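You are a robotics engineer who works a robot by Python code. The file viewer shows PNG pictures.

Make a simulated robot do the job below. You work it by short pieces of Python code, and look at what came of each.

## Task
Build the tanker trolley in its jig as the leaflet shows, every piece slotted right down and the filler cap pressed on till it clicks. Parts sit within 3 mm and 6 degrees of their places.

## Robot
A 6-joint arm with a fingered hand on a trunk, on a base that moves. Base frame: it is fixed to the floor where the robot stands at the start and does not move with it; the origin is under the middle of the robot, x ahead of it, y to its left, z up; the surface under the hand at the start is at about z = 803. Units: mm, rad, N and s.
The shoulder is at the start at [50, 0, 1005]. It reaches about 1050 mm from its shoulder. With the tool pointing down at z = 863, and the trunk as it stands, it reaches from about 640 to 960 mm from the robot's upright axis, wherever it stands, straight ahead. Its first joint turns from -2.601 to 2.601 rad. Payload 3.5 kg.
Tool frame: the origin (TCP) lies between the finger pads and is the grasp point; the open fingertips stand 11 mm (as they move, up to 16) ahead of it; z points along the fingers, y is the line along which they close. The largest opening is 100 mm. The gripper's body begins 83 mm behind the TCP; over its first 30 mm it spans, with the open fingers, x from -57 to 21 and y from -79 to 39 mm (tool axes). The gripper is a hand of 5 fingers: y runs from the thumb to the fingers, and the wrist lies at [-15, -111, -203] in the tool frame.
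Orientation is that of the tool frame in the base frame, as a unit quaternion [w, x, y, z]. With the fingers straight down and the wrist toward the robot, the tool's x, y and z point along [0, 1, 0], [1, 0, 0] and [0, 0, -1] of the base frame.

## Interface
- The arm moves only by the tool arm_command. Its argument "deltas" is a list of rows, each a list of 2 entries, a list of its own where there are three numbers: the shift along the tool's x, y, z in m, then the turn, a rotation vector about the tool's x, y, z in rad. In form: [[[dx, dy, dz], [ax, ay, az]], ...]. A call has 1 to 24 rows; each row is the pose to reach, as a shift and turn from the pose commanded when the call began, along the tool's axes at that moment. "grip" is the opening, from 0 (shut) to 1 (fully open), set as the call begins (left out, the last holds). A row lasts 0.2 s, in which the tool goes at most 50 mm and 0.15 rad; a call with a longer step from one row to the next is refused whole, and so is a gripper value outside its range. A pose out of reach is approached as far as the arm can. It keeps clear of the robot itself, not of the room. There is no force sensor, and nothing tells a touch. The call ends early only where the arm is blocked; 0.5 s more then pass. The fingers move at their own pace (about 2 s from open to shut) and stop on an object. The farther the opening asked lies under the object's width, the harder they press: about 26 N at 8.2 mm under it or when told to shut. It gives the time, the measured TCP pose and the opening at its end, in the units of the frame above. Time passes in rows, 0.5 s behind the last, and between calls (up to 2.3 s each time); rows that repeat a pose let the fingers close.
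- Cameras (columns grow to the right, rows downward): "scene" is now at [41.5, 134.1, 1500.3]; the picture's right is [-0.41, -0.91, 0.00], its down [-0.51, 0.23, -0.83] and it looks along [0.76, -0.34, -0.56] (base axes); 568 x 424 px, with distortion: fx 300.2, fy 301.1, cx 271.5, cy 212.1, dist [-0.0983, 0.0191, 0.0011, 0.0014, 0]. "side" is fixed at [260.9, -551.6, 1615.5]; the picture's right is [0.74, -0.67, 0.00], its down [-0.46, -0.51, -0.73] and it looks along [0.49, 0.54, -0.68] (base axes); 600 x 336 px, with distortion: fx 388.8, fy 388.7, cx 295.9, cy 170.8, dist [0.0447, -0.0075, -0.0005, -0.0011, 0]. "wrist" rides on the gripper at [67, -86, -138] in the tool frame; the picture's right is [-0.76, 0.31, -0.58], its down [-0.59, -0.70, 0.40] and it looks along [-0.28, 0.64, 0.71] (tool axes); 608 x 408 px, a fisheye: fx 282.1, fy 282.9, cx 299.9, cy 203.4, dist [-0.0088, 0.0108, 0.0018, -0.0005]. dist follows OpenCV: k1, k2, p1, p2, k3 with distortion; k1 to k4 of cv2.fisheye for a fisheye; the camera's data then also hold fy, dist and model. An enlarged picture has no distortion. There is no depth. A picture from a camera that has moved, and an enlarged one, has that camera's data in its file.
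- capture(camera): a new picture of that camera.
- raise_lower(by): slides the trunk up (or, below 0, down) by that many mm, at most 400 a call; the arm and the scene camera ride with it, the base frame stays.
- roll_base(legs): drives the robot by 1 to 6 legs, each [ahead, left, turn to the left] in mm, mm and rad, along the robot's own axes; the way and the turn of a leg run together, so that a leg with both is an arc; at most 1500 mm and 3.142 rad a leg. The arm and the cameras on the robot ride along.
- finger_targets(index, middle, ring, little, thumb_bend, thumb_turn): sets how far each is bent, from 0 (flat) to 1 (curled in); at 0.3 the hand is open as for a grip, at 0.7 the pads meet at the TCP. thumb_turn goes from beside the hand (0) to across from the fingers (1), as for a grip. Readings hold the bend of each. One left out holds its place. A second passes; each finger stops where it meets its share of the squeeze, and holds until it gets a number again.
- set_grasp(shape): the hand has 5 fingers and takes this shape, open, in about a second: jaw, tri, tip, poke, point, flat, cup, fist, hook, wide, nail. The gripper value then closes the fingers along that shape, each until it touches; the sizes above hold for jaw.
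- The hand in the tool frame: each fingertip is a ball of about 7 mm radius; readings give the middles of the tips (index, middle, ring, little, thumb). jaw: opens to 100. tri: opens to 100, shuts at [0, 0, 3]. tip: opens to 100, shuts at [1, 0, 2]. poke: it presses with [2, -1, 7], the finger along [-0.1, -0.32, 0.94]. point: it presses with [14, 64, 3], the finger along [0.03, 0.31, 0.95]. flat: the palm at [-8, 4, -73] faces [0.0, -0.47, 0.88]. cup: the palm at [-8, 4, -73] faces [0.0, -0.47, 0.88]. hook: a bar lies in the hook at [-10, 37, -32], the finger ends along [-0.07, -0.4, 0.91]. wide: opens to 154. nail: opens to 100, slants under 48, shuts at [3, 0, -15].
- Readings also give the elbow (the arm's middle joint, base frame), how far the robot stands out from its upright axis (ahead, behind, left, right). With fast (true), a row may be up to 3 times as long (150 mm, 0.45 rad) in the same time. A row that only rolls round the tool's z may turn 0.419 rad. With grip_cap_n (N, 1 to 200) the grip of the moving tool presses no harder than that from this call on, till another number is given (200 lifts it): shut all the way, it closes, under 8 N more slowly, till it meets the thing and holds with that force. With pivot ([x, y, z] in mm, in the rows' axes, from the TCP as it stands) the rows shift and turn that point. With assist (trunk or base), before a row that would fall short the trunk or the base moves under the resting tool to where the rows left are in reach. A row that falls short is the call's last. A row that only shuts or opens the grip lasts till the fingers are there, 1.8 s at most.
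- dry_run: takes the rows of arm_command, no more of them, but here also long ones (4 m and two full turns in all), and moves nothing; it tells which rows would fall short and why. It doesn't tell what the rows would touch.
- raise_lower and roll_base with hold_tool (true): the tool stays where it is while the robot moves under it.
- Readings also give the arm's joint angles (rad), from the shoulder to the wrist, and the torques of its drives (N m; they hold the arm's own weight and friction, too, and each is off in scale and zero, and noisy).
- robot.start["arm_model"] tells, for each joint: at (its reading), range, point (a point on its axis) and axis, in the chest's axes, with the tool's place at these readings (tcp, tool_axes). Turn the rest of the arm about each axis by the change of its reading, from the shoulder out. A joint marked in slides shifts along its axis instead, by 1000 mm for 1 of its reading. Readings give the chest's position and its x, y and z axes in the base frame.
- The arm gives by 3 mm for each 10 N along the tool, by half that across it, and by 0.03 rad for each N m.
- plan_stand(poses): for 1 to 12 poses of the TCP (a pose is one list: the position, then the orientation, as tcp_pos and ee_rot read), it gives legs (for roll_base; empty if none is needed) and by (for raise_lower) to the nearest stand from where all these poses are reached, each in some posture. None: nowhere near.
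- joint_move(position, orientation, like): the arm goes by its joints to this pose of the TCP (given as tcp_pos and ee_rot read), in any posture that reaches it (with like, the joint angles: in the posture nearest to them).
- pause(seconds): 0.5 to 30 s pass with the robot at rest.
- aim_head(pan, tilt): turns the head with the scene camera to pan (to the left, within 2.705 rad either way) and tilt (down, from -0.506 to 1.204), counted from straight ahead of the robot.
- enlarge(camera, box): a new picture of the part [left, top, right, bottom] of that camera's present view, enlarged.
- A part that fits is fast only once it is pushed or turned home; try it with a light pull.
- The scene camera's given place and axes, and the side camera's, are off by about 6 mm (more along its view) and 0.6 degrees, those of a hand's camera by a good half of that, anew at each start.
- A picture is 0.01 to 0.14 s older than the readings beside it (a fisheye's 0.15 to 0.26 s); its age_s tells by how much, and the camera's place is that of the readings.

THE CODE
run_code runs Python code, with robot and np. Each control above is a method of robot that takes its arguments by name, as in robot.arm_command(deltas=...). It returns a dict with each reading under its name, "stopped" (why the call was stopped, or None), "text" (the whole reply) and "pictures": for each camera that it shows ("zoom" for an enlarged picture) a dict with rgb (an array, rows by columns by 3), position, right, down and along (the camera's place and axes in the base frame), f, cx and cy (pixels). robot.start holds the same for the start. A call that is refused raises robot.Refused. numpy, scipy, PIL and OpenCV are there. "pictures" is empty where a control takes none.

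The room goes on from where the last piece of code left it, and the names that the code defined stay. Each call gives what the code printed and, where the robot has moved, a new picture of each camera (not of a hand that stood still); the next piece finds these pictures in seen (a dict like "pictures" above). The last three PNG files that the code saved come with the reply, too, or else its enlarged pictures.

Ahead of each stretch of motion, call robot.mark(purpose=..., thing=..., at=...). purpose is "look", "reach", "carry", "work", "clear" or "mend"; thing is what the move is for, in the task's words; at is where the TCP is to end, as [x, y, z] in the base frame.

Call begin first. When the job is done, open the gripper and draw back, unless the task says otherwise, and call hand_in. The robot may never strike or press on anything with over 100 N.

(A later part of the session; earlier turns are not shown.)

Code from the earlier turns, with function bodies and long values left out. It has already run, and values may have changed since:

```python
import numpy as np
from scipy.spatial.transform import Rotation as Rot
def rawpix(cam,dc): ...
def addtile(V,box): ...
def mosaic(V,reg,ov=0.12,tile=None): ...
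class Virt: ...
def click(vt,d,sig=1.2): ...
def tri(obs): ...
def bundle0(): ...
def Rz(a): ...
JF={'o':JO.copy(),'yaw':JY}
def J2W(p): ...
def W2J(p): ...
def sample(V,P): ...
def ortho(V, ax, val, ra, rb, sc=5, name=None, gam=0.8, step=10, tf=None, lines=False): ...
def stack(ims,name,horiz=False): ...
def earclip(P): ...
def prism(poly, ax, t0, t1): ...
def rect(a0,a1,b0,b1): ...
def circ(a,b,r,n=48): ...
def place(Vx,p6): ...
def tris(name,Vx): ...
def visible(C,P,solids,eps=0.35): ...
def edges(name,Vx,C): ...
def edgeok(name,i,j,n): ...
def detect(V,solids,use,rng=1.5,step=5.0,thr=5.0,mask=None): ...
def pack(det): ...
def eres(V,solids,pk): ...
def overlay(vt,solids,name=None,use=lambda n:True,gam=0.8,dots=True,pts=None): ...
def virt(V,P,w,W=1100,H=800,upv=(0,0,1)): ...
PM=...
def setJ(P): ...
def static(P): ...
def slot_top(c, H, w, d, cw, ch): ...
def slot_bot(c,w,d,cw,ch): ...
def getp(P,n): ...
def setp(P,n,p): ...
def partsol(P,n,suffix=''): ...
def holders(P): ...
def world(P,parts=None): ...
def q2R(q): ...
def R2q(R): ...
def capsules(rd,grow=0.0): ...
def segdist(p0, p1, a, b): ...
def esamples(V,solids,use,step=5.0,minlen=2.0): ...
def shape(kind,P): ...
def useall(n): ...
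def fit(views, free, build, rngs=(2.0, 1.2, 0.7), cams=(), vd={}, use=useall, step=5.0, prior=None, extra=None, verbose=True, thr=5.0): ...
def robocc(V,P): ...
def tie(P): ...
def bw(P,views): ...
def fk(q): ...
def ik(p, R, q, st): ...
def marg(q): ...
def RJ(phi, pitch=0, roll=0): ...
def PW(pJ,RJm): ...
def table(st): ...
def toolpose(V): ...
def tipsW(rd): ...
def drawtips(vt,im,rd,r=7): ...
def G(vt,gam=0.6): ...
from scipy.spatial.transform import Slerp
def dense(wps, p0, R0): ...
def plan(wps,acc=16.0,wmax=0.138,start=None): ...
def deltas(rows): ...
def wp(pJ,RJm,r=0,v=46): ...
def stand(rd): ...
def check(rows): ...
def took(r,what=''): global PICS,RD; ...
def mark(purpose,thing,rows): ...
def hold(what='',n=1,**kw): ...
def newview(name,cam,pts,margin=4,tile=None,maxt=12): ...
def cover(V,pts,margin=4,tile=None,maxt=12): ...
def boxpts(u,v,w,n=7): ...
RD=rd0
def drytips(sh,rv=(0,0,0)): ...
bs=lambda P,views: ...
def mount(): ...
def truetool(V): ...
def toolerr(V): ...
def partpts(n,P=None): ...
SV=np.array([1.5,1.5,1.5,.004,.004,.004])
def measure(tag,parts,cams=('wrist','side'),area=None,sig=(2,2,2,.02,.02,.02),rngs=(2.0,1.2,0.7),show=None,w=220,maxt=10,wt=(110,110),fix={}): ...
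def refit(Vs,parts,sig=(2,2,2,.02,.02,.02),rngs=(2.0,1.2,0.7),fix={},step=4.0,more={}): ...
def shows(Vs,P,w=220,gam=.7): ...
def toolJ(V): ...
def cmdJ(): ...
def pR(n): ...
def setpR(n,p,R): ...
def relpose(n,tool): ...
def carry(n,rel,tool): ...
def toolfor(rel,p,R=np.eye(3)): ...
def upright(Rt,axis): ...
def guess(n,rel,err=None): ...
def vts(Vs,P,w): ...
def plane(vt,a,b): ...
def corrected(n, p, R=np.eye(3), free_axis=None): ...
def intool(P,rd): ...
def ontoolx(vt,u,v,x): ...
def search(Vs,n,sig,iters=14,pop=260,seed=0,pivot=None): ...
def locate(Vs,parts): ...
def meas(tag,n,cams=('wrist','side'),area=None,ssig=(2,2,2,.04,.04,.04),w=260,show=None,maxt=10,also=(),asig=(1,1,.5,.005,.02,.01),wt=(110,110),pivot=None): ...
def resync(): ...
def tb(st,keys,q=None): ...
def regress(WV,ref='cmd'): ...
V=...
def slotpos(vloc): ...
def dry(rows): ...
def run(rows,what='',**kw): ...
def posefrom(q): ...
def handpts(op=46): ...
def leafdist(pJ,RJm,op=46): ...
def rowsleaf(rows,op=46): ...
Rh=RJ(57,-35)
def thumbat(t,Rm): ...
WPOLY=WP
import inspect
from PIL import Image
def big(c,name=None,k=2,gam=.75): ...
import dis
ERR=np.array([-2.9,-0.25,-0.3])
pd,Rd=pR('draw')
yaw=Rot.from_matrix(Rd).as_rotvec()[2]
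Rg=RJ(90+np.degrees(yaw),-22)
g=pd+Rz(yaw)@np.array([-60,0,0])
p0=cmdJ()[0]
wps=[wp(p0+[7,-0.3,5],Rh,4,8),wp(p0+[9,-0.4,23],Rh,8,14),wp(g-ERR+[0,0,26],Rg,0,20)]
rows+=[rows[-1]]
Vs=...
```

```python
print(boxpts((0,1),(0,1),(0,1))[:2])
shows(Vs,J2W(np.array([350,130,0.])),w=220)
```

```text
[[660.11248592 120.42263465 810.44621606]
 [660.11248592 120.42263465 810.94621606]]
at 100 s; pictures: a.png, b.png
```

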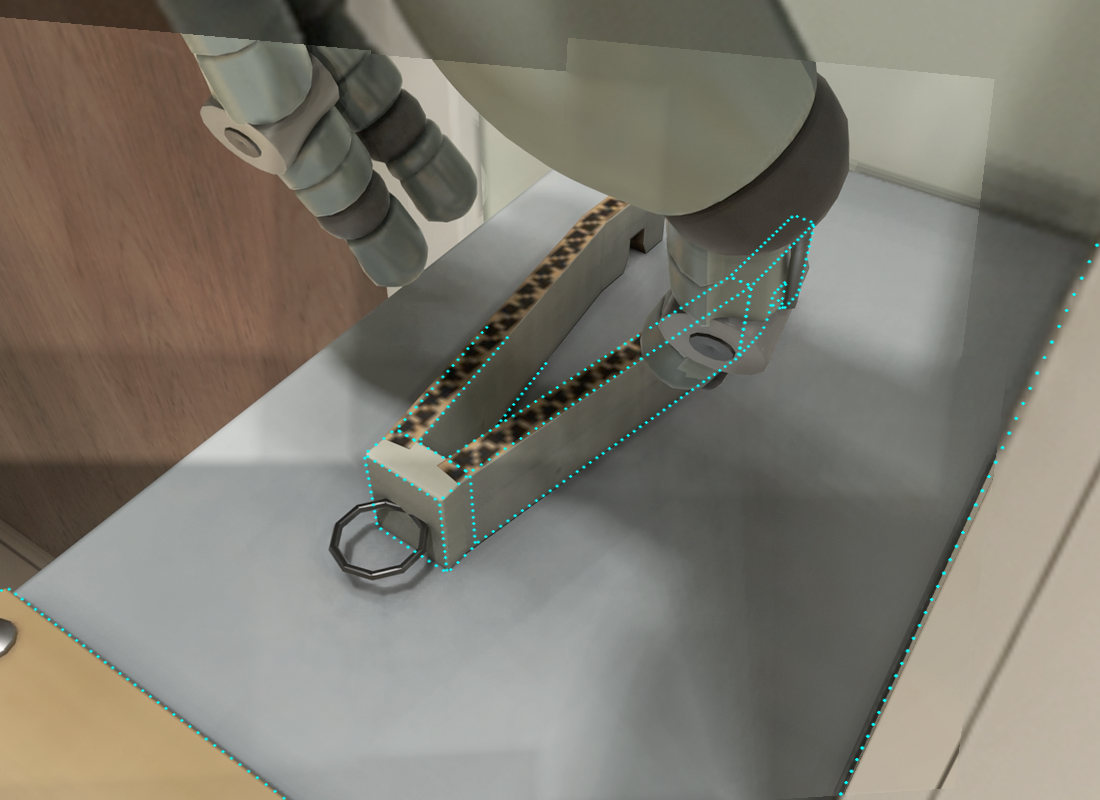

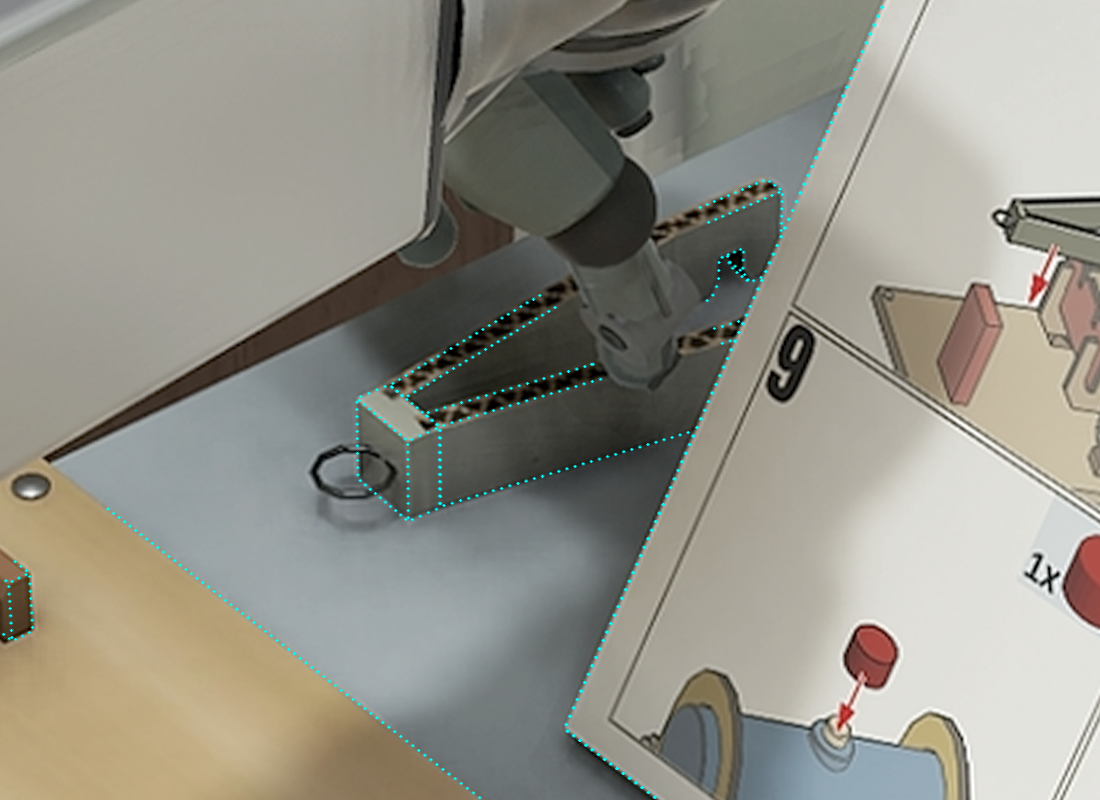

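```python
ERR=np.array([-3.2,0.6,-0.7])
pd,Rd=pR('draw'); yaw=-0.055
Rg=RJ(90+np.degrees(yaw),-22); g=pd+Rz(yaw)@np.array([-60,0,0]); g[2]=6.6
rows=plan([wp(g-ERR,Rg,0,12)],acc=7)
print(len(rows),rowsleaf(rows),check(rows))
mark('reach','drawbar',rows); r=run(rows,'down to drawbar')
r=hold('close',1,grip=0.0,grip_cap_n=12)
print(RD['grip_width'],RD['bend'])
Vs=meas('drawgrip','draw',cams=('wrist','side'),area=boxpts((200,430),(80,185),(-8,15)),ssig=(3,3,1,0.05,0.03,0.08),w=220,show=J2W(np.array([350,130,0.])))
```

```text
rows 4 joint margins [2.418 0.75  0.025 2.222 1.014 1.336]
4 (np.float64(16.9), [0.0, -50.0, -70.0]) 0.02493783169083691
down to drawbar t 101.3 stopped None | J [352.2 131.7   7.6] err [-0.2  1.1  0.3] [-0.0007 -0.0034  0.003 ] grip 46.2 chest z 1134.0
   tips [[8.2, 29.5, 3.8], [-8.6, 30.1, 3.1], [-24.1, -17.3, -41.4], [-32.9, -15.7, -48.9], [0.6, -31.7, 2.1]] 
   torq [-0.05, 22.45, -0.46, -3.85, 0.81, 0.47, 0.07] q [-0.155, 1.415, 0.0, 0.304, 0.642, -0.965, -1.667]
close t 102.9 stopped None | J [352.  131.7   7.6] err [-0.4  1.1  0.3] [-0.0011 -0.0034  0.0049] grip 28.5 chest z 1134.0
   tips [[9.9, 17.9, 4.1], [-8.7, 22.0, 3.7], [-24.1, -17.3, -41.4], [-32.9, -15.7, -48.9], [-0.1, -23.4, 3.9]] 
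   torq [0.46, 22.73, -0.64, -3.77, 0.78, 0.39, 0.08] q [-0.155, 1.415, 0.0, 0.304, 0.641, -0.965, -1.667]
28.5 [0.62, 0.58, 0.94, 0.96, 0.58, 1.0]
search [np.float64(0.482), np.float64(0.482), np.float64(0.481), np.float64(0.481)] [ 0.439 -2.462 -0.062 -0.021 -0.032 -0.028]
drawgrip_wrist n 157 med|r| 0.45 in 0.68 d [ 0.2654  1.5517  0.4226  0.0006 -0.0007 -0.0029]
drawgrip_side n 286 med|r| 0.19 in 0.97 d [-0.0058  0.0133 -0.0019  0.0001  0.      0.    ]
draw [409.58 124.44  -8.05] [-0.0224 -0.0258 -0.0882] sd [0.34, 0.33, 0.34, 0.0064, 0.0028, 0.0028] [71, 75]
true tool [354.24 131.3    7.1 ] minus cmd [ 1.79  0.71 -0.2 ] [ 0.0004 -0.0003  0.0022]
at 103 s; pictures: scene, wrist, side, a.png, b.png
```

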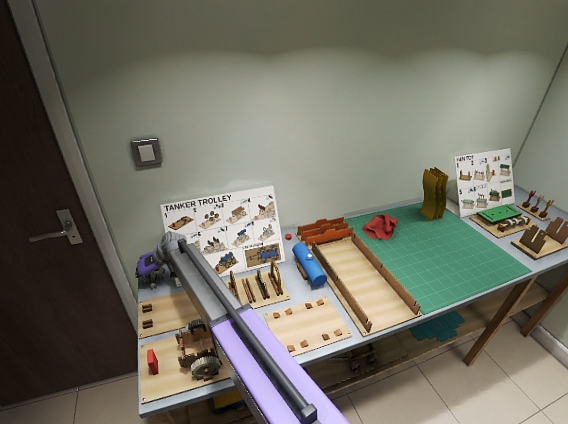

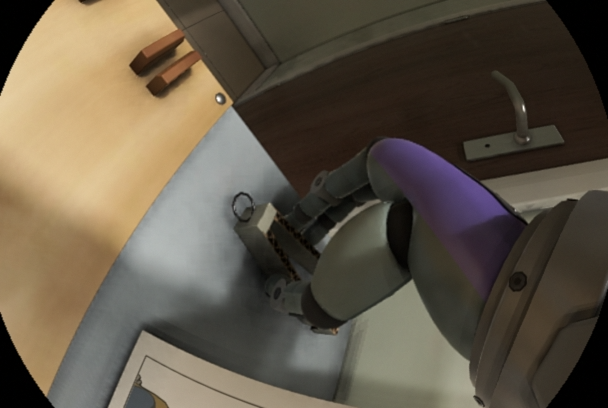

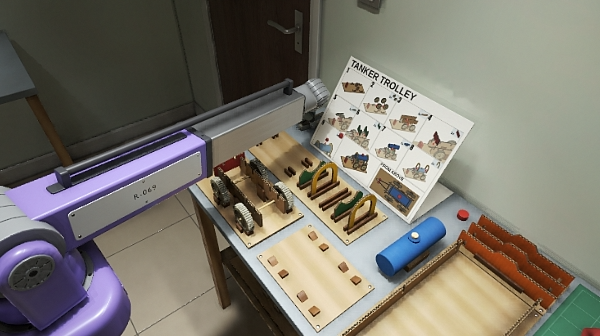

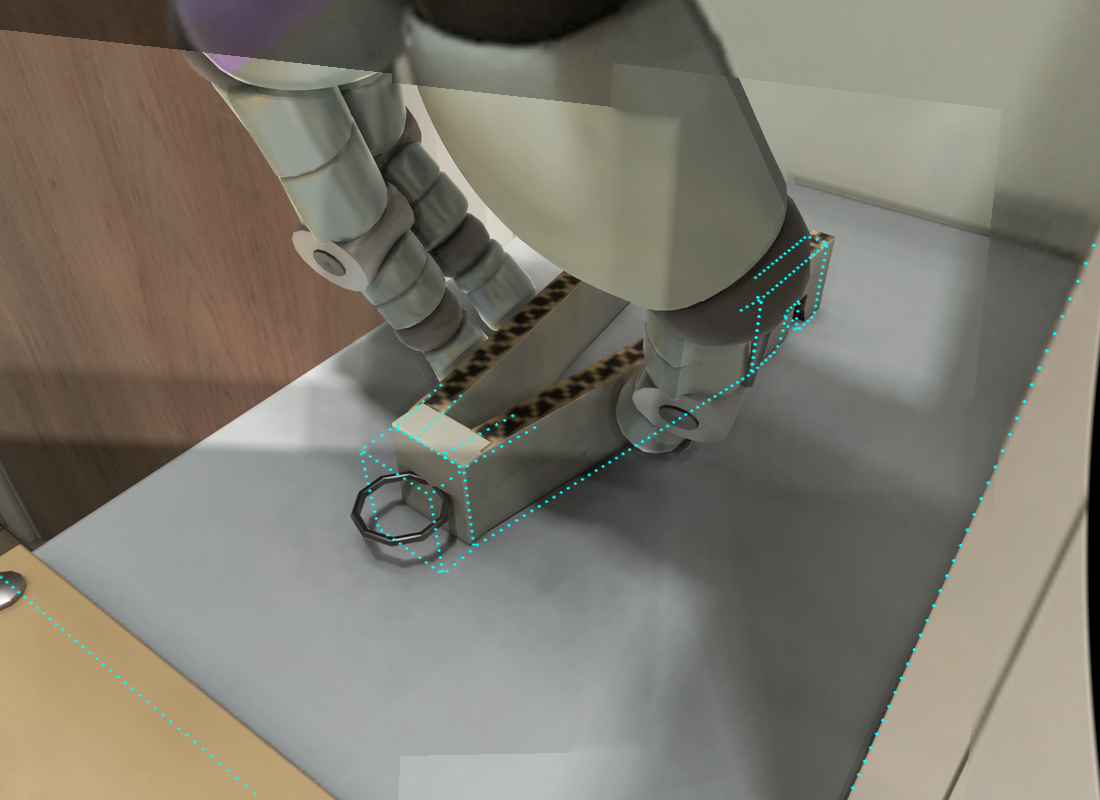

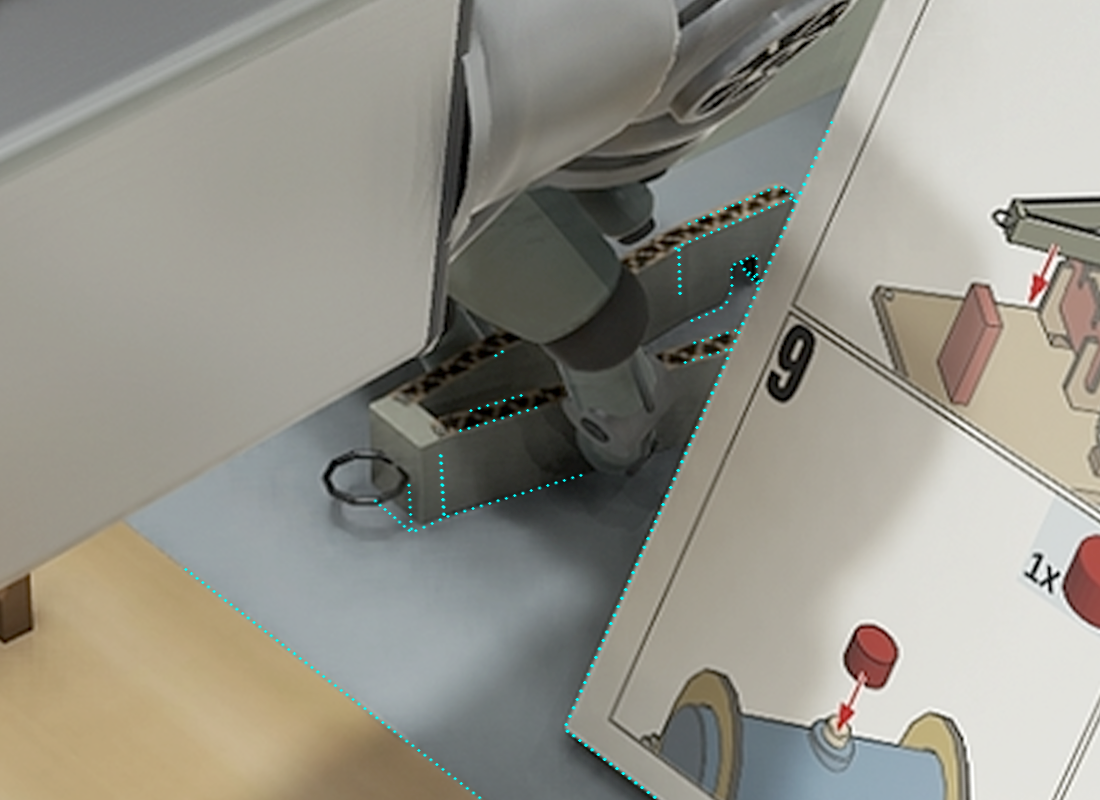

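```python
V=Vs[0]; print({k:(v if np.size(v)<10 else np.shape(v)) for k,v in V.__dict__.items() if not isinstance(v,(list,dict))}); print([k for k,v in V.__dict__.items() if isinstance(v,(list,dict))])
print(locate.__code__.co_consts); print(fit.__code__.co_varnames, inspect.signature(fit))
dis.dis(locate)
```

```text
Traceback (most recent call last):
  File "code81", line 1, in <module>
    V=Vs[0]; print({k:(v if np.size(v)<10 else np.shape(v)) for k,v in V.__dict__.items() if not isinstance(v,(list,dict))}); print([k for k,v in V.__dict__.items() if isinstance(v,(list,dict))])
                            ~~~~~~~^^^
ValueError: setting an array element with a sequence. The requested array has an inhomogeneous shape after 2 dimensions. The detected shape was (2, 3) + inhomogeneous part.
at 103 s; pictures: none, as the robot has not moved
```

```python
V=Vs[0]
for k,v in V.__dict__.items(): print(k,type(v).__name__, str(v)[:120].replace('\n',' ') if k not in('rd','tiles','img') else '')
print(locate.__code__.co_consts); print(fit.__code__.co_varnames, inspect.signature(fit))
import io,contextlib
b=io.StringIO()
with contextlib.redirect_stdout(b): dis.dis(locate)
print(' '.join(l.split('(')[-1].rstrip(')') for l in b.getvalue().split('\n') if '(' in l))
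b=io.StringIO()
with contextlib.redirect_stdout(b): dis.dis(meas)
print(' '.join(l.split('(')[-1].rstrip(')') for l in b.getvalue().split('\n') if '(' in l))
b=io.StringIO()
with contextlib.redirect_stdout(b): dis.dis(refit)
print(' '.join(l.split('(')[-1].rstrip(')') for l in b.getvalue().split('\n') if '(' in l))
b=io.StringIO()
with contextlib.redirect_stdout(b): dis.dis(newview)
print(' '.join(l.split('(')[-1].rstrip(')') for l in b.getvalue().split('\n') if '(' in l))
```

```text
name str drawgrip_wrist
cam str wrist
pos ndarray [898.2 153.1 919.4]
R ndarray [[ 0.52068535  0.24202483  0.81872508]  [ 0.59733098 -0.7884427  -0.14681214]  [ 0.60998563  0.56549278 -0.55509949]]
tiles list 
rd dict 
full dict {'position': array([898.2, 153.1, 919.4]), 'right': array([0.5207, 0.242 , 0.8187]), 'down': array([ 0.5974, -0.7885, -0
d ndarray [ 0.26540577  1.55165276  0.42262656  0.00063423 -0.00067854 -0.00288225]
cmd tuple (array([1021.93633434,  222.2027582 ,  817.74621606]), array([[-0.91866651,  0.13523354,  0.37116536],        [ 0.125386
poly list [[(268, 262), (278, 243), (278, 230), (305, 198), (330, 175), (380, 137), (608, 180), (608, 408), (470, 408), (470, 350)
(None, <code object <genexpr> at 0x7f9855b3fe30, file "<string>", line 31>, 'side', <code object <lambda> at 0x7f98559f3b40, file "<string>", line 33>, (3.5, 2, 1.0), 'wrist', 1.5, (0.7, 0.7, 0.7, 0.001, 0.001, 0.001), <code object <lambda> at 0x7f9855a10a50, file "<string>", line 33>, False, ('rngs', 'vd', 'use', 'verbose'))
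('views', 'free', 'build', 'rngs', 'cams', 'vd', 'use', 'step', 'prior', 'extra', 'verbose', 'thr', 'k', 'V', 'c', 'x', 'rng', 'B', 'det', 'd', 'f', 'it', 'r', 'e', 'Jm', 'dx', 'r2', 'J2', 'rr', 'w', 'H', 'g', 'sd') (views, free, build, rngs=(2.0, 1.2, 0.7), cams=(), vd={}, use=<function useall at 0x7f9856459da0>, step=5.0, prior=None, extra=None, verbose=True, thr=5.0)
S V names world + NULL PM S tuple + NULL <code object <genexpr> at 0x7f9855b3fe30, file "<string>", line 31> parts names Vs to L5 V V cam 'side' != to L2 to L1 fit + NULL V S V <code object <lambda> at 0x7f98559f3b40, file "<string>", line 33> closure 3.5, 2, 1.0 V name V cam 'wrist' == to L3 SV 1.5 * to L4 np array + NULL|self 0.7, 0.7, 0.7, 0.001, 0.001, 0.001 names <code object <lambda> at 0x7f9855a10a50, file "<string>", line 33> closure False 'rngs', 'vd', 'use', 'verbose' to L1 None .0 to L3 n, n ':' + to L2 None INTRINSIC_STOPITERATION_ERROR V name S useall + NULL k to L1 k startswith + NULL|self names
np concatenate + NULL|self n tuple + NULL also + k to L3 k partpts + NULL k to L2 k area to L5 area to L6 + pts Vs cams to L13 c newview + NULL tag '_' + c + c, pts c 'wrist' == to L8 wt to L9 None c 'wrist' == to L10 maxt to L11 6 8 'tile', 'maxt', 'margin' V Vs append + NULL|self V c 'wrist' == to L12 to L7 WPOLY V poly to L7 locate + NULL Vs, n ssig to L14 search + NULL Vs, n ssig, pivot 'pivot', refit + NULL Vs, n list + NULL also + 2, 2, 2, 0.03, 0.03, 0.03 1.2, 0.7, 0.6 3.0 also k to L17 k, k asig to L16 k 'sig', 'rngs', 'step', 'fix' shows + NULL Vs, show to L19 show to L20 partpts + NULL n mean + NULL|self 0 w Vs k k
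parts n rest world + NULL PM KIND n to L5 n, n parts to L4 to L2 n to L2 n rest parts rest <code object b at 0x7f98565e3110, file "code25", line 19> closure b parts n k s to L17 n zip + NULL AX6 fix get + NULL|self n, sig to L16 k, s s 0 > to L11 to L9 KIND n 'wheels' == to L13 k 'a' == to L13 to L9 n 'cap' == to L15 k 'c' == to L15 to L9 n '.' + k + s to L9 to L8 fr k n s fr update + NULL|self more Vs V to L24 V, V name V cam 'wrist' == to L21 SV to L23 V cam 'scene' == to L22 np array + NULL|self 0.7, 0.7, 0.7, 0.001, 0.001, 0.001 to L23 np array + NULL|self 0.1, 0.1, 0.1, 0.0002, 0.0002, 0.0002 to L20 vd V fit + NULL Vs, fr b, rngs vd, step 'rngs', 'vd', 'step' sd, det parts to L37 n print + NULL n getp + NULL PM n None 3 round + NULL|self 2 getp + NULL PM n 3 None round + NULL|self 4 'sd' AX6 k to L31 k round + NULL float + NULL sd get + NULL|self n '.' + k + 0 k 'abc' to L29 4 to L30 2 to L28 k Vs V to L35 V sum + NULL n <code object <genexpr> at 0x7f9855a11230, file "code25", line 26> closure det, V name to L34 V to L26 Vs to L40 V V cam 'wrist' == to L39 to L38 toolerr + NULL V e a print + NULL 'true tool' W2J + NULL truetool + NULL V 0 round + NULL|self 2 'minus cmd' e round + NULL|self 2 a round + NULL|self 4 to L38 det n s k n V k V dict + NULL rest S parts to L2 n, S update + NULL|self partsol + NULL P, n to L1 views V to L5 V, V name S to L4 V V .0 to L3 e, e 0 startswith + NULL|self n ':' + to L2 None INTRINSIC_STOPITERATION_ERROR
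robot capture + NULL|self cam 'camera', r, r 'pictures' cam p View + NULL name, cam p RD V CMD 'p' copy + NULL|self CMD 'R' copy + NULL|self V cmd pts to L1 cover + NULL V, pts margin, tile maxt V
at 103 s; pictures: none, as the robot has not moved
```

```python
def relocate(V,parts,starts=None,verbose=True):
    # multi-start fit of a wrist view on the static things; keeps the start with most inliers
    names=tuple(n+':' for n in parts); S=world(PM); use=lambda k: useall(k) and not k.startswith(names)
    best=None
    for d0 in starts:
        V.d=np.array(d0,float)
        with contextlib.redirect_stdout(io.StringIO()) as o:
            sd,det=fit([V],{},lambda P:S,rngs=(3,1.5,0.8),vd={V.name:SV*1.5},use=use,verbose=True)
        t=o.getvalue().split(); n=int(t[t.index('n')+1]); inl=float(t[t.index('in')+1]); sc=n*inl
        if verbose: print(np.round(d0,1)[:3],n,inl,V.d.round(3))
        if best is None or sc>best[0]: best=(sc,V.d.copy())
    V.d=best[1]
print(SV)
st=[[0,0,0,0,0,0]]+[list(s*4*np.eye(3)[i])+[0,0,0] for i in range(3) for s in(-1,1)]
relocate(Vs[0],['draw'],st)
setpR('draw',np.array([411.5,126,-8.3]),Rz(-0.07))
search(Vs,'draw',(3,3,1,0.04,0.02,0.05)); refit(Vs,['draw'],sig=(2,2,2,.03,.03,.03),rngs=(1.2,.7,.6),step=3.0); shows(Vs,J2W(np.array([350,130,0.])))
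```

```text
[1.5   1.5   1.5   0.004 0.004 0.004]
Traceback (most recent call last):
  File "code83", line 15, in <module>
    relocate(Vs[0],['draw'],st)
    ~~~~~~~~^^^^^^^^^^^^^^^^^^^
  File "code83", line 8, in relocate
    sd,det=fit([V],{},lambda P:S,rngs=(3,1.5,0.8),vd={V.name:SV*1.5},use=use,verbose=True)
           ~~~^^^^^^^^^^^^^^^^^^^^^^^^^^^^^^^^^^^^^^^^^^^^^^^^^^^^^^^^^^^^^^^^^^^^^^^^^^^^
TypeError: relocate.<locals>.<lambda>() takes 1 positional argument but 2 were given
at 103 s; pictures: none, as the robot has not moved
```

```python
def relocate(V,parts,starts=None,verbose=True):
    names=tuple(n+':' for n in parts); S=world(PM); use=lambda k: useall(k) and not k.startswith(names)
    if starts is None: starts=[[0,0,0,0,0,0]]+[list(s*4*np.eye(3)[i])+[0,0,0] for i in range(3) for s in(-1,1)]
    best=None
    for d0 in starts:
        V.d=np.array(d0,float)
        with contextlib.redirect_stdout(io.StringIO()) as o:
            sd,det=fit([V],{},lambda *a:{V.name:S},rngs=(3,1.5,0.8),vd={V.name:SV*1.5},use=use,verbose=True)
        t=o.getvalue().split(); n=int(t[t.index('n')+1]); inl=float(t[t.index('in')+1]); sc=n*inl
        if verbose: print(np.round(d0,1)[:3],n,inl,V.d.round(3))
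        if best is None or sc>best[0]: best=(sc,V.d.copy())
    V.d=best[1]
relocate(Vs[0],['draw'],st)
setpR('draw',np.array([411.5,126,-8.3]),Rz(-0.07))
search(Vs,'draw',(3,3,1,0.04,0.02,0.05)); refit(Vs,['draw'],sig=(2,2,2,.03,.03,.03),rngs=(1.2,.7,.6),step=3.0); shows(Vs,J2W(np.array([350,130,0.])))
```

```text
[0 0 0] 61 0.82 [ 0.098  0.668 -0.404  0.002 -0.001 -0.   ]
[-4. -0. -0.] 101 0.89 [-1.801 -1.987 -3.164 -0.002  0.002  0.   ]
[4. 0. 0.] 66 0.62 [ 0.716  1.442  0.59   0.005 -0.003 -0.   ]
[-0. -4. -0.] 101 0.87 [-1.812 -2.032 -3.184 -0.002  0.002  0.   ]
[0. 4. 0.] 67 0.61 [ 0.689  1.406  0.595  0.005 -0.003 -0.   ]
[-0. -0. -4.] 101 0.9 [-1.801 -1.987 -3.165 -0.002  0.002  0.   ]
[0. 0. 4.] 50 0.56 [ 0.12   0.374  2.785  0.002 -0.     0.001]
search [np.float64(0.5), np.float64(0.499), np.float64(0.498), np.float64(0.498)] [-1.343 -0.958 -0.217 -0.013  0.002  0.006]
drawgrip_wrist n 275 med|r| 0.38 in 0.84 d [-1.8376 -1.8289 -3.07   -0.0026  0.0027 -0.0006]
drawgrip_side n 292 med|r| 0.19 in 0.92 d [-0.0058  0.0126 -0.0017  0.0001  0.      0.    ]
draw [411.   125.8   -9.44] [-0.0053 -0.0023 -0.0675] sd [0.31, 0.24, 0.29, 0.0051, 0.0024, 0.0021] [101, 81]
true tool [348.43 131.38   7.44] minus cmd [-4.02  0.78  0.14] [-0.0015  0.0016  0.0066]
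at 103 s; pictures: a.png, b.png
```

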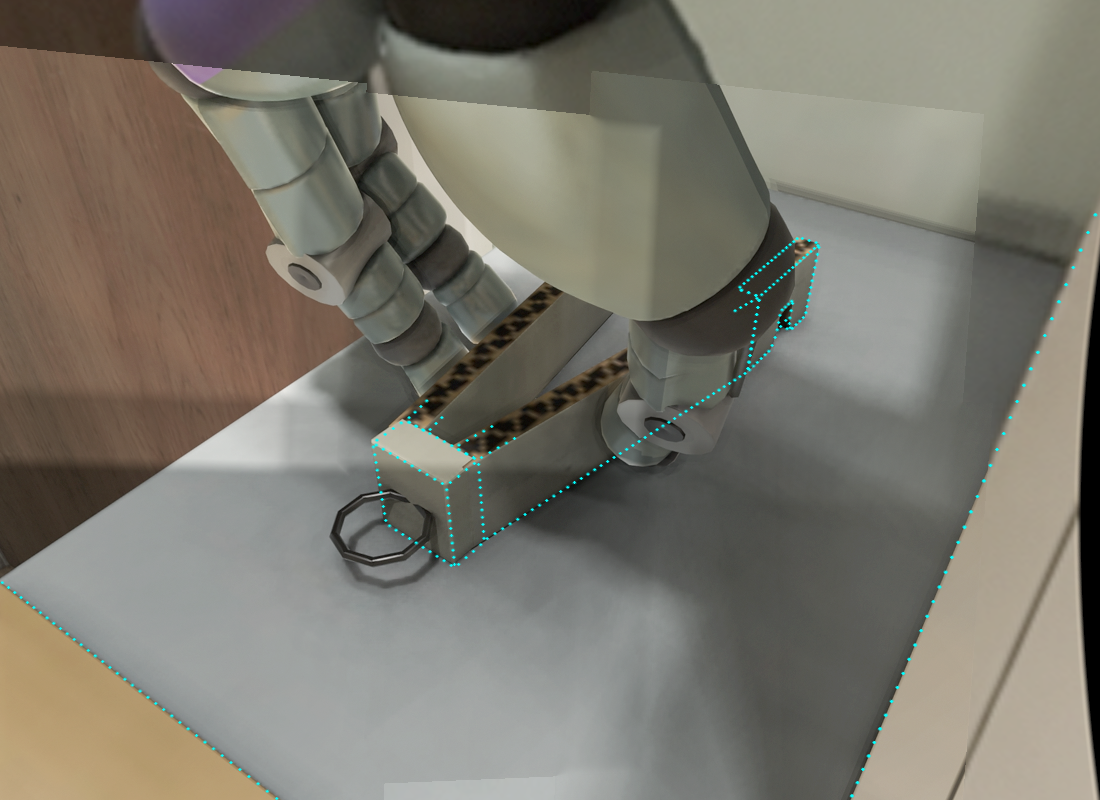

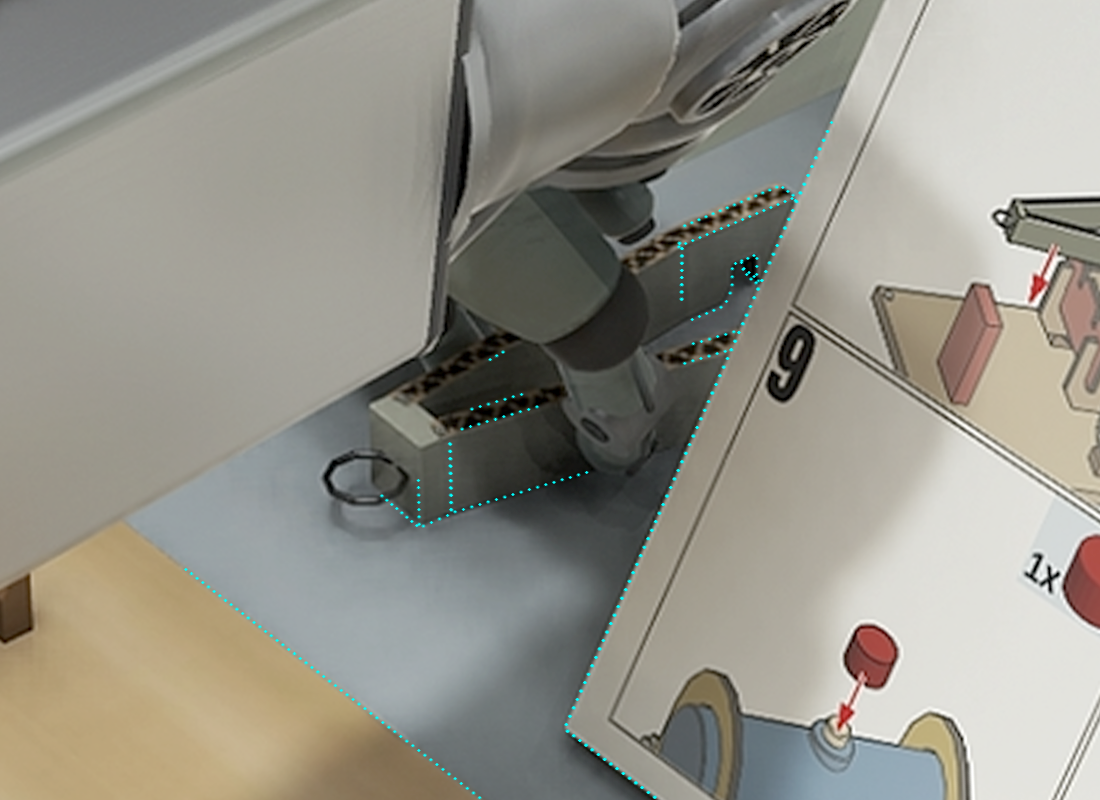

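```python
ERR=np.array([-3.6,0.7,-0.3])
pc,Rc=cmdJ(); REL=relpose('draw',(pc+ERR,Rc))
RD90=Rz(-np.pi/2); tgt=np.array([0.35,48.9,93.0])
Rt=RD90@REL[1].T; pt=tgt-Rt@REL[0]; print(pt,Rt.round(3))
Rm=Slerp([0,1],Rot.from_matrix([Rc,Rt]))
wps=[wp(pc+[-3,0,40],Rc,20,25),wp((230,135,135),Rm(0.35).as_matrix(),50,46),wp(pt+[60,4,22],Rm(0.93).as_matrix(),25,40),wp(pt,Rt,0,25)]
rows=plan(wps,acc=12); rows+=[rows[-1]]
print(len(rows),rowsleaf(rows,28),check(rows),dry(rows))
def partpath(n,rel,rows,err=0):
    keep=pR(n)
    for p,R in rows:
        carry(n,rel,(W2J(p)+err,Rz(JF['yaw']).T@R)); P=W2J(partpts(n)); print(W2J(p).round(0),P.min(0).round(0),P.max(0).round(0))
    setpR(n,*keep)
partpath('draw',REL,rows)
print(check(plan([wp(pt-[0,0,30],Rt)],start=rows[-1])))
```

```text
[  1.55541039 111.23748036 109.59695274] [[-0.01   1.     0.01 ]
 [ 0.928  0.012 -0.372]
 [-0.372  0.005 -0.928]]
rows 18 joint margins [1.914 0.757 0.007 2.152 0.729 1.342]
18 (np.float64(19.3), [0.0, -48.0, -70.0]) 0.006964756806976936 every row is in reach
[352. 131.  13.] [314. 103.  -4.] [428. 147.  17.]
[351. 131.  31.] [313. 103.  14.] [427. 147.  34.]
[340. 131.  53.] [303. 101.  36.] [417. 147.  56.]
[316. 132.  72.] [278.  94.  55.] [393. 147.  76.]
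[285. 133.  95.] [247.  86.  78.] [362. 153.  98.]
[253. 134. 116.] [216.  79. 100.] [329. 158. 120.]
[221. 133. 129.] [185.  70. 113.] [293. 160. 133.]
[197. 131. 133.] [164.  63. 117.] [265. 162. 137.]
[171. 128. 134.] [141.  55. 117.] [233. 162. 137.]
[145. 125. 133.] [118.  49. 117.] [200. 161. 137.]
[119. 122. 133.] [ 95.  44. 116.] [165. 159. 136.]
[ 92. 119. 132.] [ 73.  40. 116.] [130. 156. 136.]
[ 72. 117. 131.] [ 56.  39. 114.] [100. 154. 134.]
[ 47. 114. 126.] [ 28.  37. 109.] [ 72. 152. 129.]
[ 24. 113. 118.] [  3.  37. 101.] [ 45. 150. 121.]
[  7. 112. 112.] [-15.  36.  95.] [ 28. 149. 115.]
[  2. 111. 110.] [-21.  36.  93.] [ 22. 148. 113.]
[  2. 111. 110.] [-21.  36.  93.] [ 22. 148. 113.]
rows 3 joint margins [1.914 0.802 0.007 2.139 0.739 2.24 ]
0.007297742308923456
at 103 s; pictures: scene, wrist, side
```

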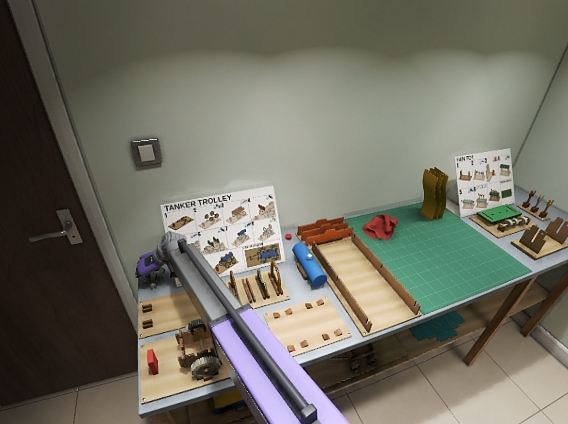

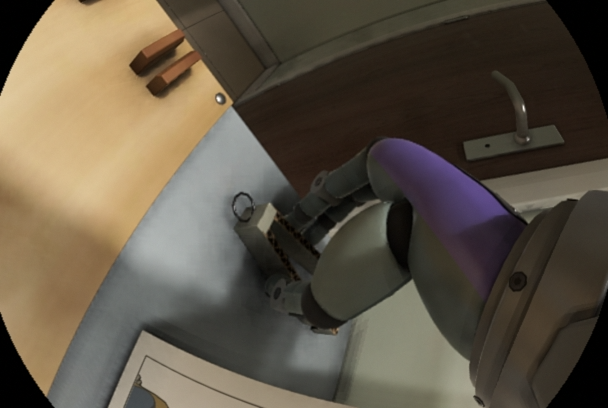

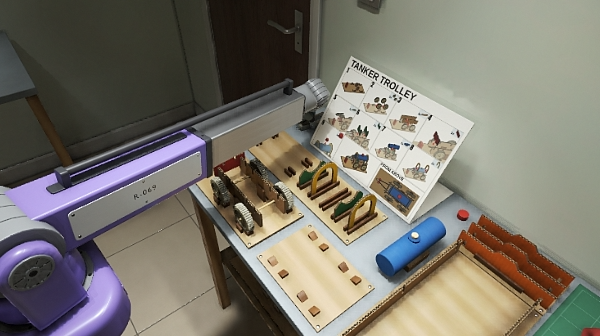

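```python
pt2=pt+[0,0,2.5]
wps=[wp(pc+[-3,0,40],Rc,20,25),wp((230,135,135),Rm(0.35).as_matrix(),50,46),wp(pt2+[60,4,22],Rm(0.93).as_matrix(),25,40),wp(pt2,Rt,0,25)]
rows=plan(wps,acc=12); rows+=[rows[-1]]
mark('carry','drawbar',J2W(pt-[0,0,29])); r=run(rows,'carry drawbar')
carry('draw',REL,cmdJ())
def meas2(tag,n,cams=('wrist','scene','side'),area=None,ssig=(2,2,2,.04,.04,.04),w=220,show=None,maxt=10,also=(),asig=(1,1,.5,.005,.02,.01),wt=(110,110),pivot=None,multi=True):
    pts=np.concatenate([partpts(k) for k in (n,)+tuple(also)]+([area] if area is not None else [])); Vs=[]
    for c in cams:
        V=newview(tag+'_'+c,c,pts,tile=wt if c=='wrist' else None,maxt=maxt if c=='wrist' else 6,margin=8); Vs.append(V)
        if c=='wrist': V.poly=WPOLY
    locate(Vs,[n])
    if multi:
        for V in Vs:
            if V.cam=='wrist': relocate(V,[n],[V.d.copy()]+st,verbose=False)
    if ssig is not None: search(Vs,n,ssig,pivot=pivot)
    refit(Vs,[n]+list(also),sig=(2,2,2,.03,.03,.03),rngs=(1.2,.7,.6),step=3.0,fix={k:asig for k in also})
    shows(Vs,show if show is not None else partpts(n).mean(0),w); return Vs
Vs=meas2('drawhover','draw',area=boxpts((-87,87),(0,175),(0,90)),ssig=(3,3,3,.06,.06,.06))
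```

```text
carry drawbar t 106.8 stopped None | J [  0.9 111.1 113. ] err [-0.6 -0.1  0.9] [-0.0024 -0.0022  0.0005] grip 23.9 chest z 1134.5
   tips [[8.8, 17.0, 3.6], [-8.0, 20.1, 2.6], [-22.8, -19.8, -55.5], [-32.3, -17.0, -63.0], [0.1, -19.4, 3.2]] 
   torq [-0.22, 14.9, -0.58, -0.34, -0.61, 0.16, 0.03] q [-0.661, 1.534, 0.0, 0.007, -0.712, -1.286, 0.721]
search [np.float64(0.629), np.float64(0.628), np.float64(0.619), np.float64(0.619)] [-0.209 -3.205  0.264 -0.     0.016  0.013]
drawhover_wrist n 2045 med|r| 0.65 in 0.76 d [-0.0242  2.6041  1.2065 -0.0022 -0.001  -0.0036]
drawhover_scene n 885 med|r| 0.5 in 0.86 d [-0.0851  0.6526 -0.5335  0.0009 -0.0002 -0.0001]
drawhover_side n 1922 med|r| 0.53 in 0.83 d [ 0.0137 -0.0139  0.0392  0.0001  0.0001 -0.    ]
draw [ 0.37 45.8  95.76] [-0.0147  0.016  -1.5555] sd [0.06, 0.08, 0.11, 0.0023, 0.0029, 0.0013] [97, 200, 273]
true tool [  1.28 108.86 112.19] minus cmd [-0.28 -2.38  0.09] [-0.0016 -0.006   0.0005]
at 107 s; pictures: scene, wrist, side, a.png, b.png, c.png
```

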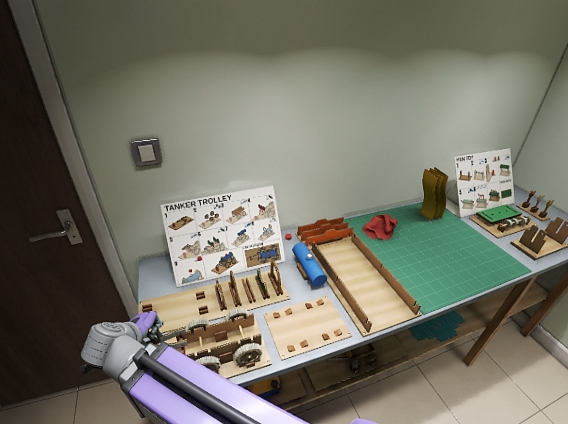

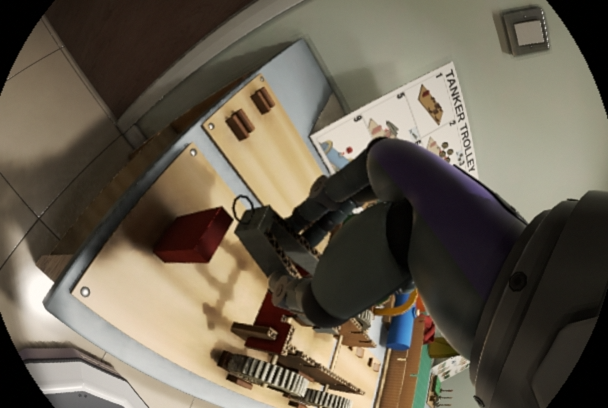

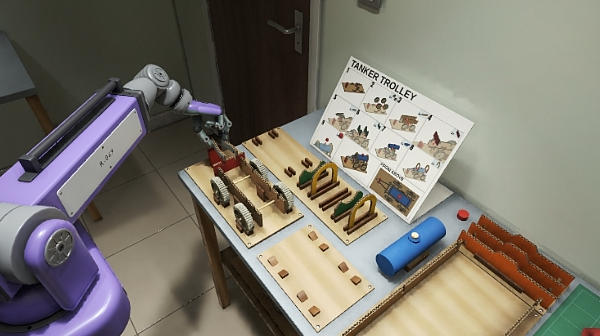

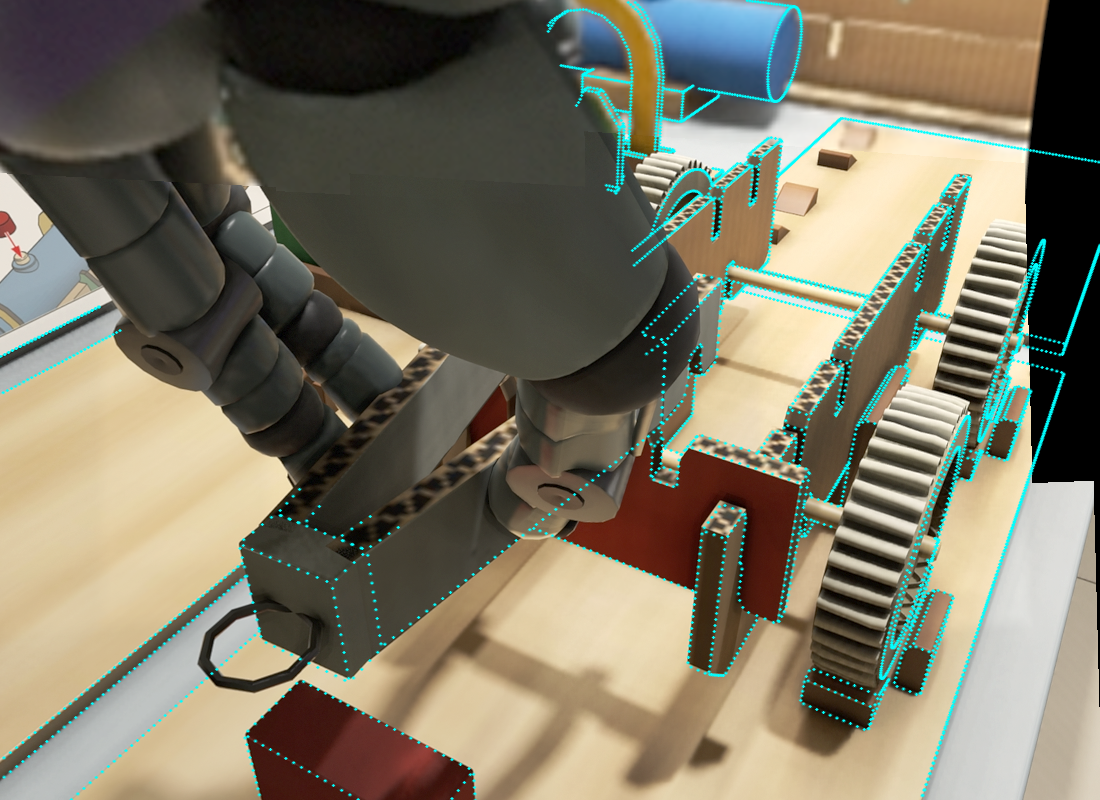

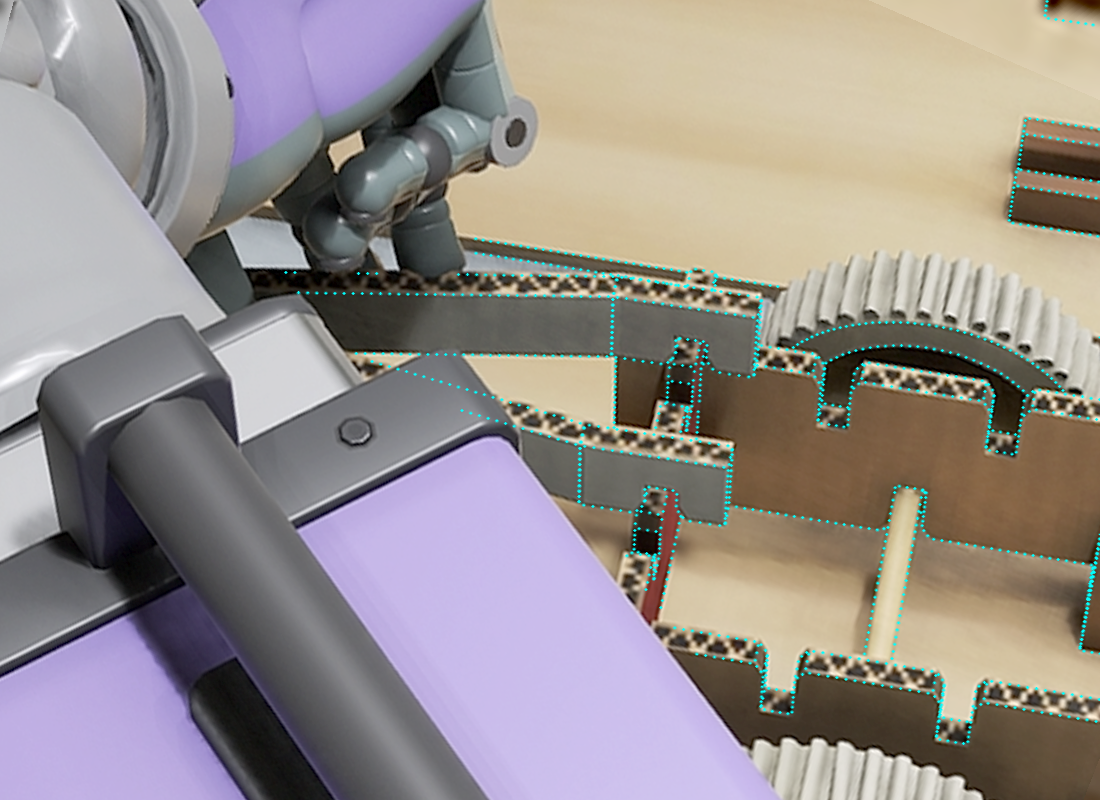

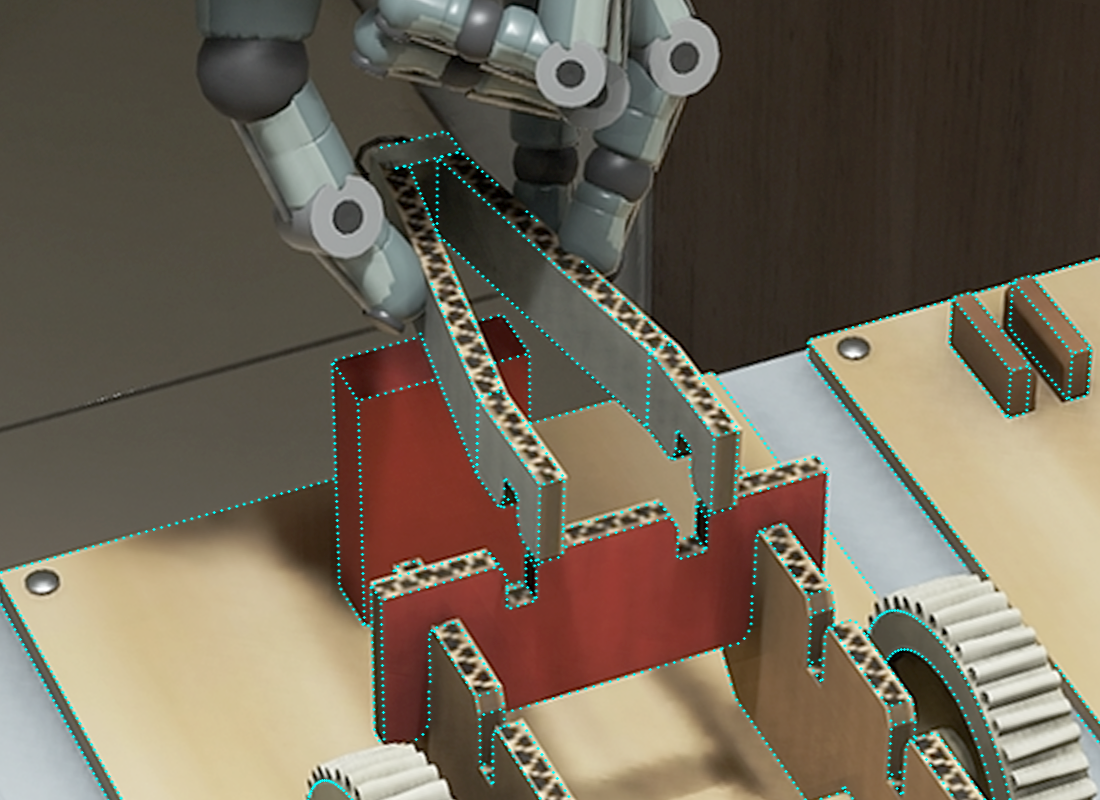

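```python
def partrot(n,R0): return Rot.from_matrix(pR(n)[1]@R0.T).as_rotvec().round(4)
print(partrot('draw',RD90))
p1,R1=corrected('draw',(0.35,48.9,89.5),RD90); p2=p1-[0,0,12]
REL=relpose('draw',cmdJ())
rows=plan([wp(p1,R1,0,6),wp(p2,R1,0,6)],acc=6); rows+=[rows[-1]]
print(len(rows),check(rows)); r=run(rows,'drawbar into slots')
carry('draw',REL,cmdJ())
Vs=meas2('drawin','draw',area=boxpts((-87,87),(0,175),(0,90)),ssig=(1.5,1.5,1.5,.02,.02,.02),also=('cross',),w=160,multi=False); print(partrot('draw',RD90))
```

```text
[0.0009 0.0196 0.0153]
rows 6 joint margins [1.904 0.825 0.007 2.123 0.728 2.225]
6 0.007432263741104243
drawbar into slots t 108.1 stopped None | J [  1.4 114.3  93.7] err [-0.8 -0.1 -0.2] [-0.0023  0.0009 -0.0027] grip 23.9 chest z 1134.4
   tips [[8.8, 17.0, 3.6], [-8.0, 20.1, 2.6], [-23.1, -19.1, -54.4], [-32.3, -17.0, -63.0], [0.4, -20.4, 2.4]] 
   torq [0.65, 14.25, -0.6, -1.85, -0.71, 0.29, 0.12] q [-0.674, 1.492, 0.0, 0.009, -0.74, -1.264, 0.782]
search [np.float64(0.607), np.float64(0.607), np.float64(0.607), np.float64(0.606)] [-2.     0.632  0.231  0.015 -0.004 -0.022]
drawin_wrist n 2110 med|r| 0.6 in 0.76 d [ 1.1713  1.3281  1.0482 -0.0005 -0.0004 -0.0009]
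drawin_scene n 1024 med|r| 0.55 in 0.86 d [-0.1119  0.3885 -0.4961  0.0012 -0.0002 -0.0001]
drawin_side n 1869 med|r| 0.54 in 0.82 d [ 0.0091 -0.0116  0.0415  0.0001  0.0001 -0.0001]
draw [-1.92 50.06 77.13] [ 0.012   0.0199 -1.5835] sd [0.06, 0.08, 0.12, 0.0026, 0.0031, 0.0013] [89, 205, 260]
cross [ 0.41 48.93 45.57] [-0.0045  0.0008 -0.0009] sd [0.07, 0.1, 0.09, 0.0027, 0.0023, 0.0019] [62, 72, 121]
true tool [  1.08 111.88  95.03] minus cmd [-1.14 -2.45  1.21] [-0.0005 -0.0014 -0.0019]
[ 0.0203  0.005  -0.0127]
at 108 s; pictures: scene, wrist, side, a.png, b.png, c.png
```

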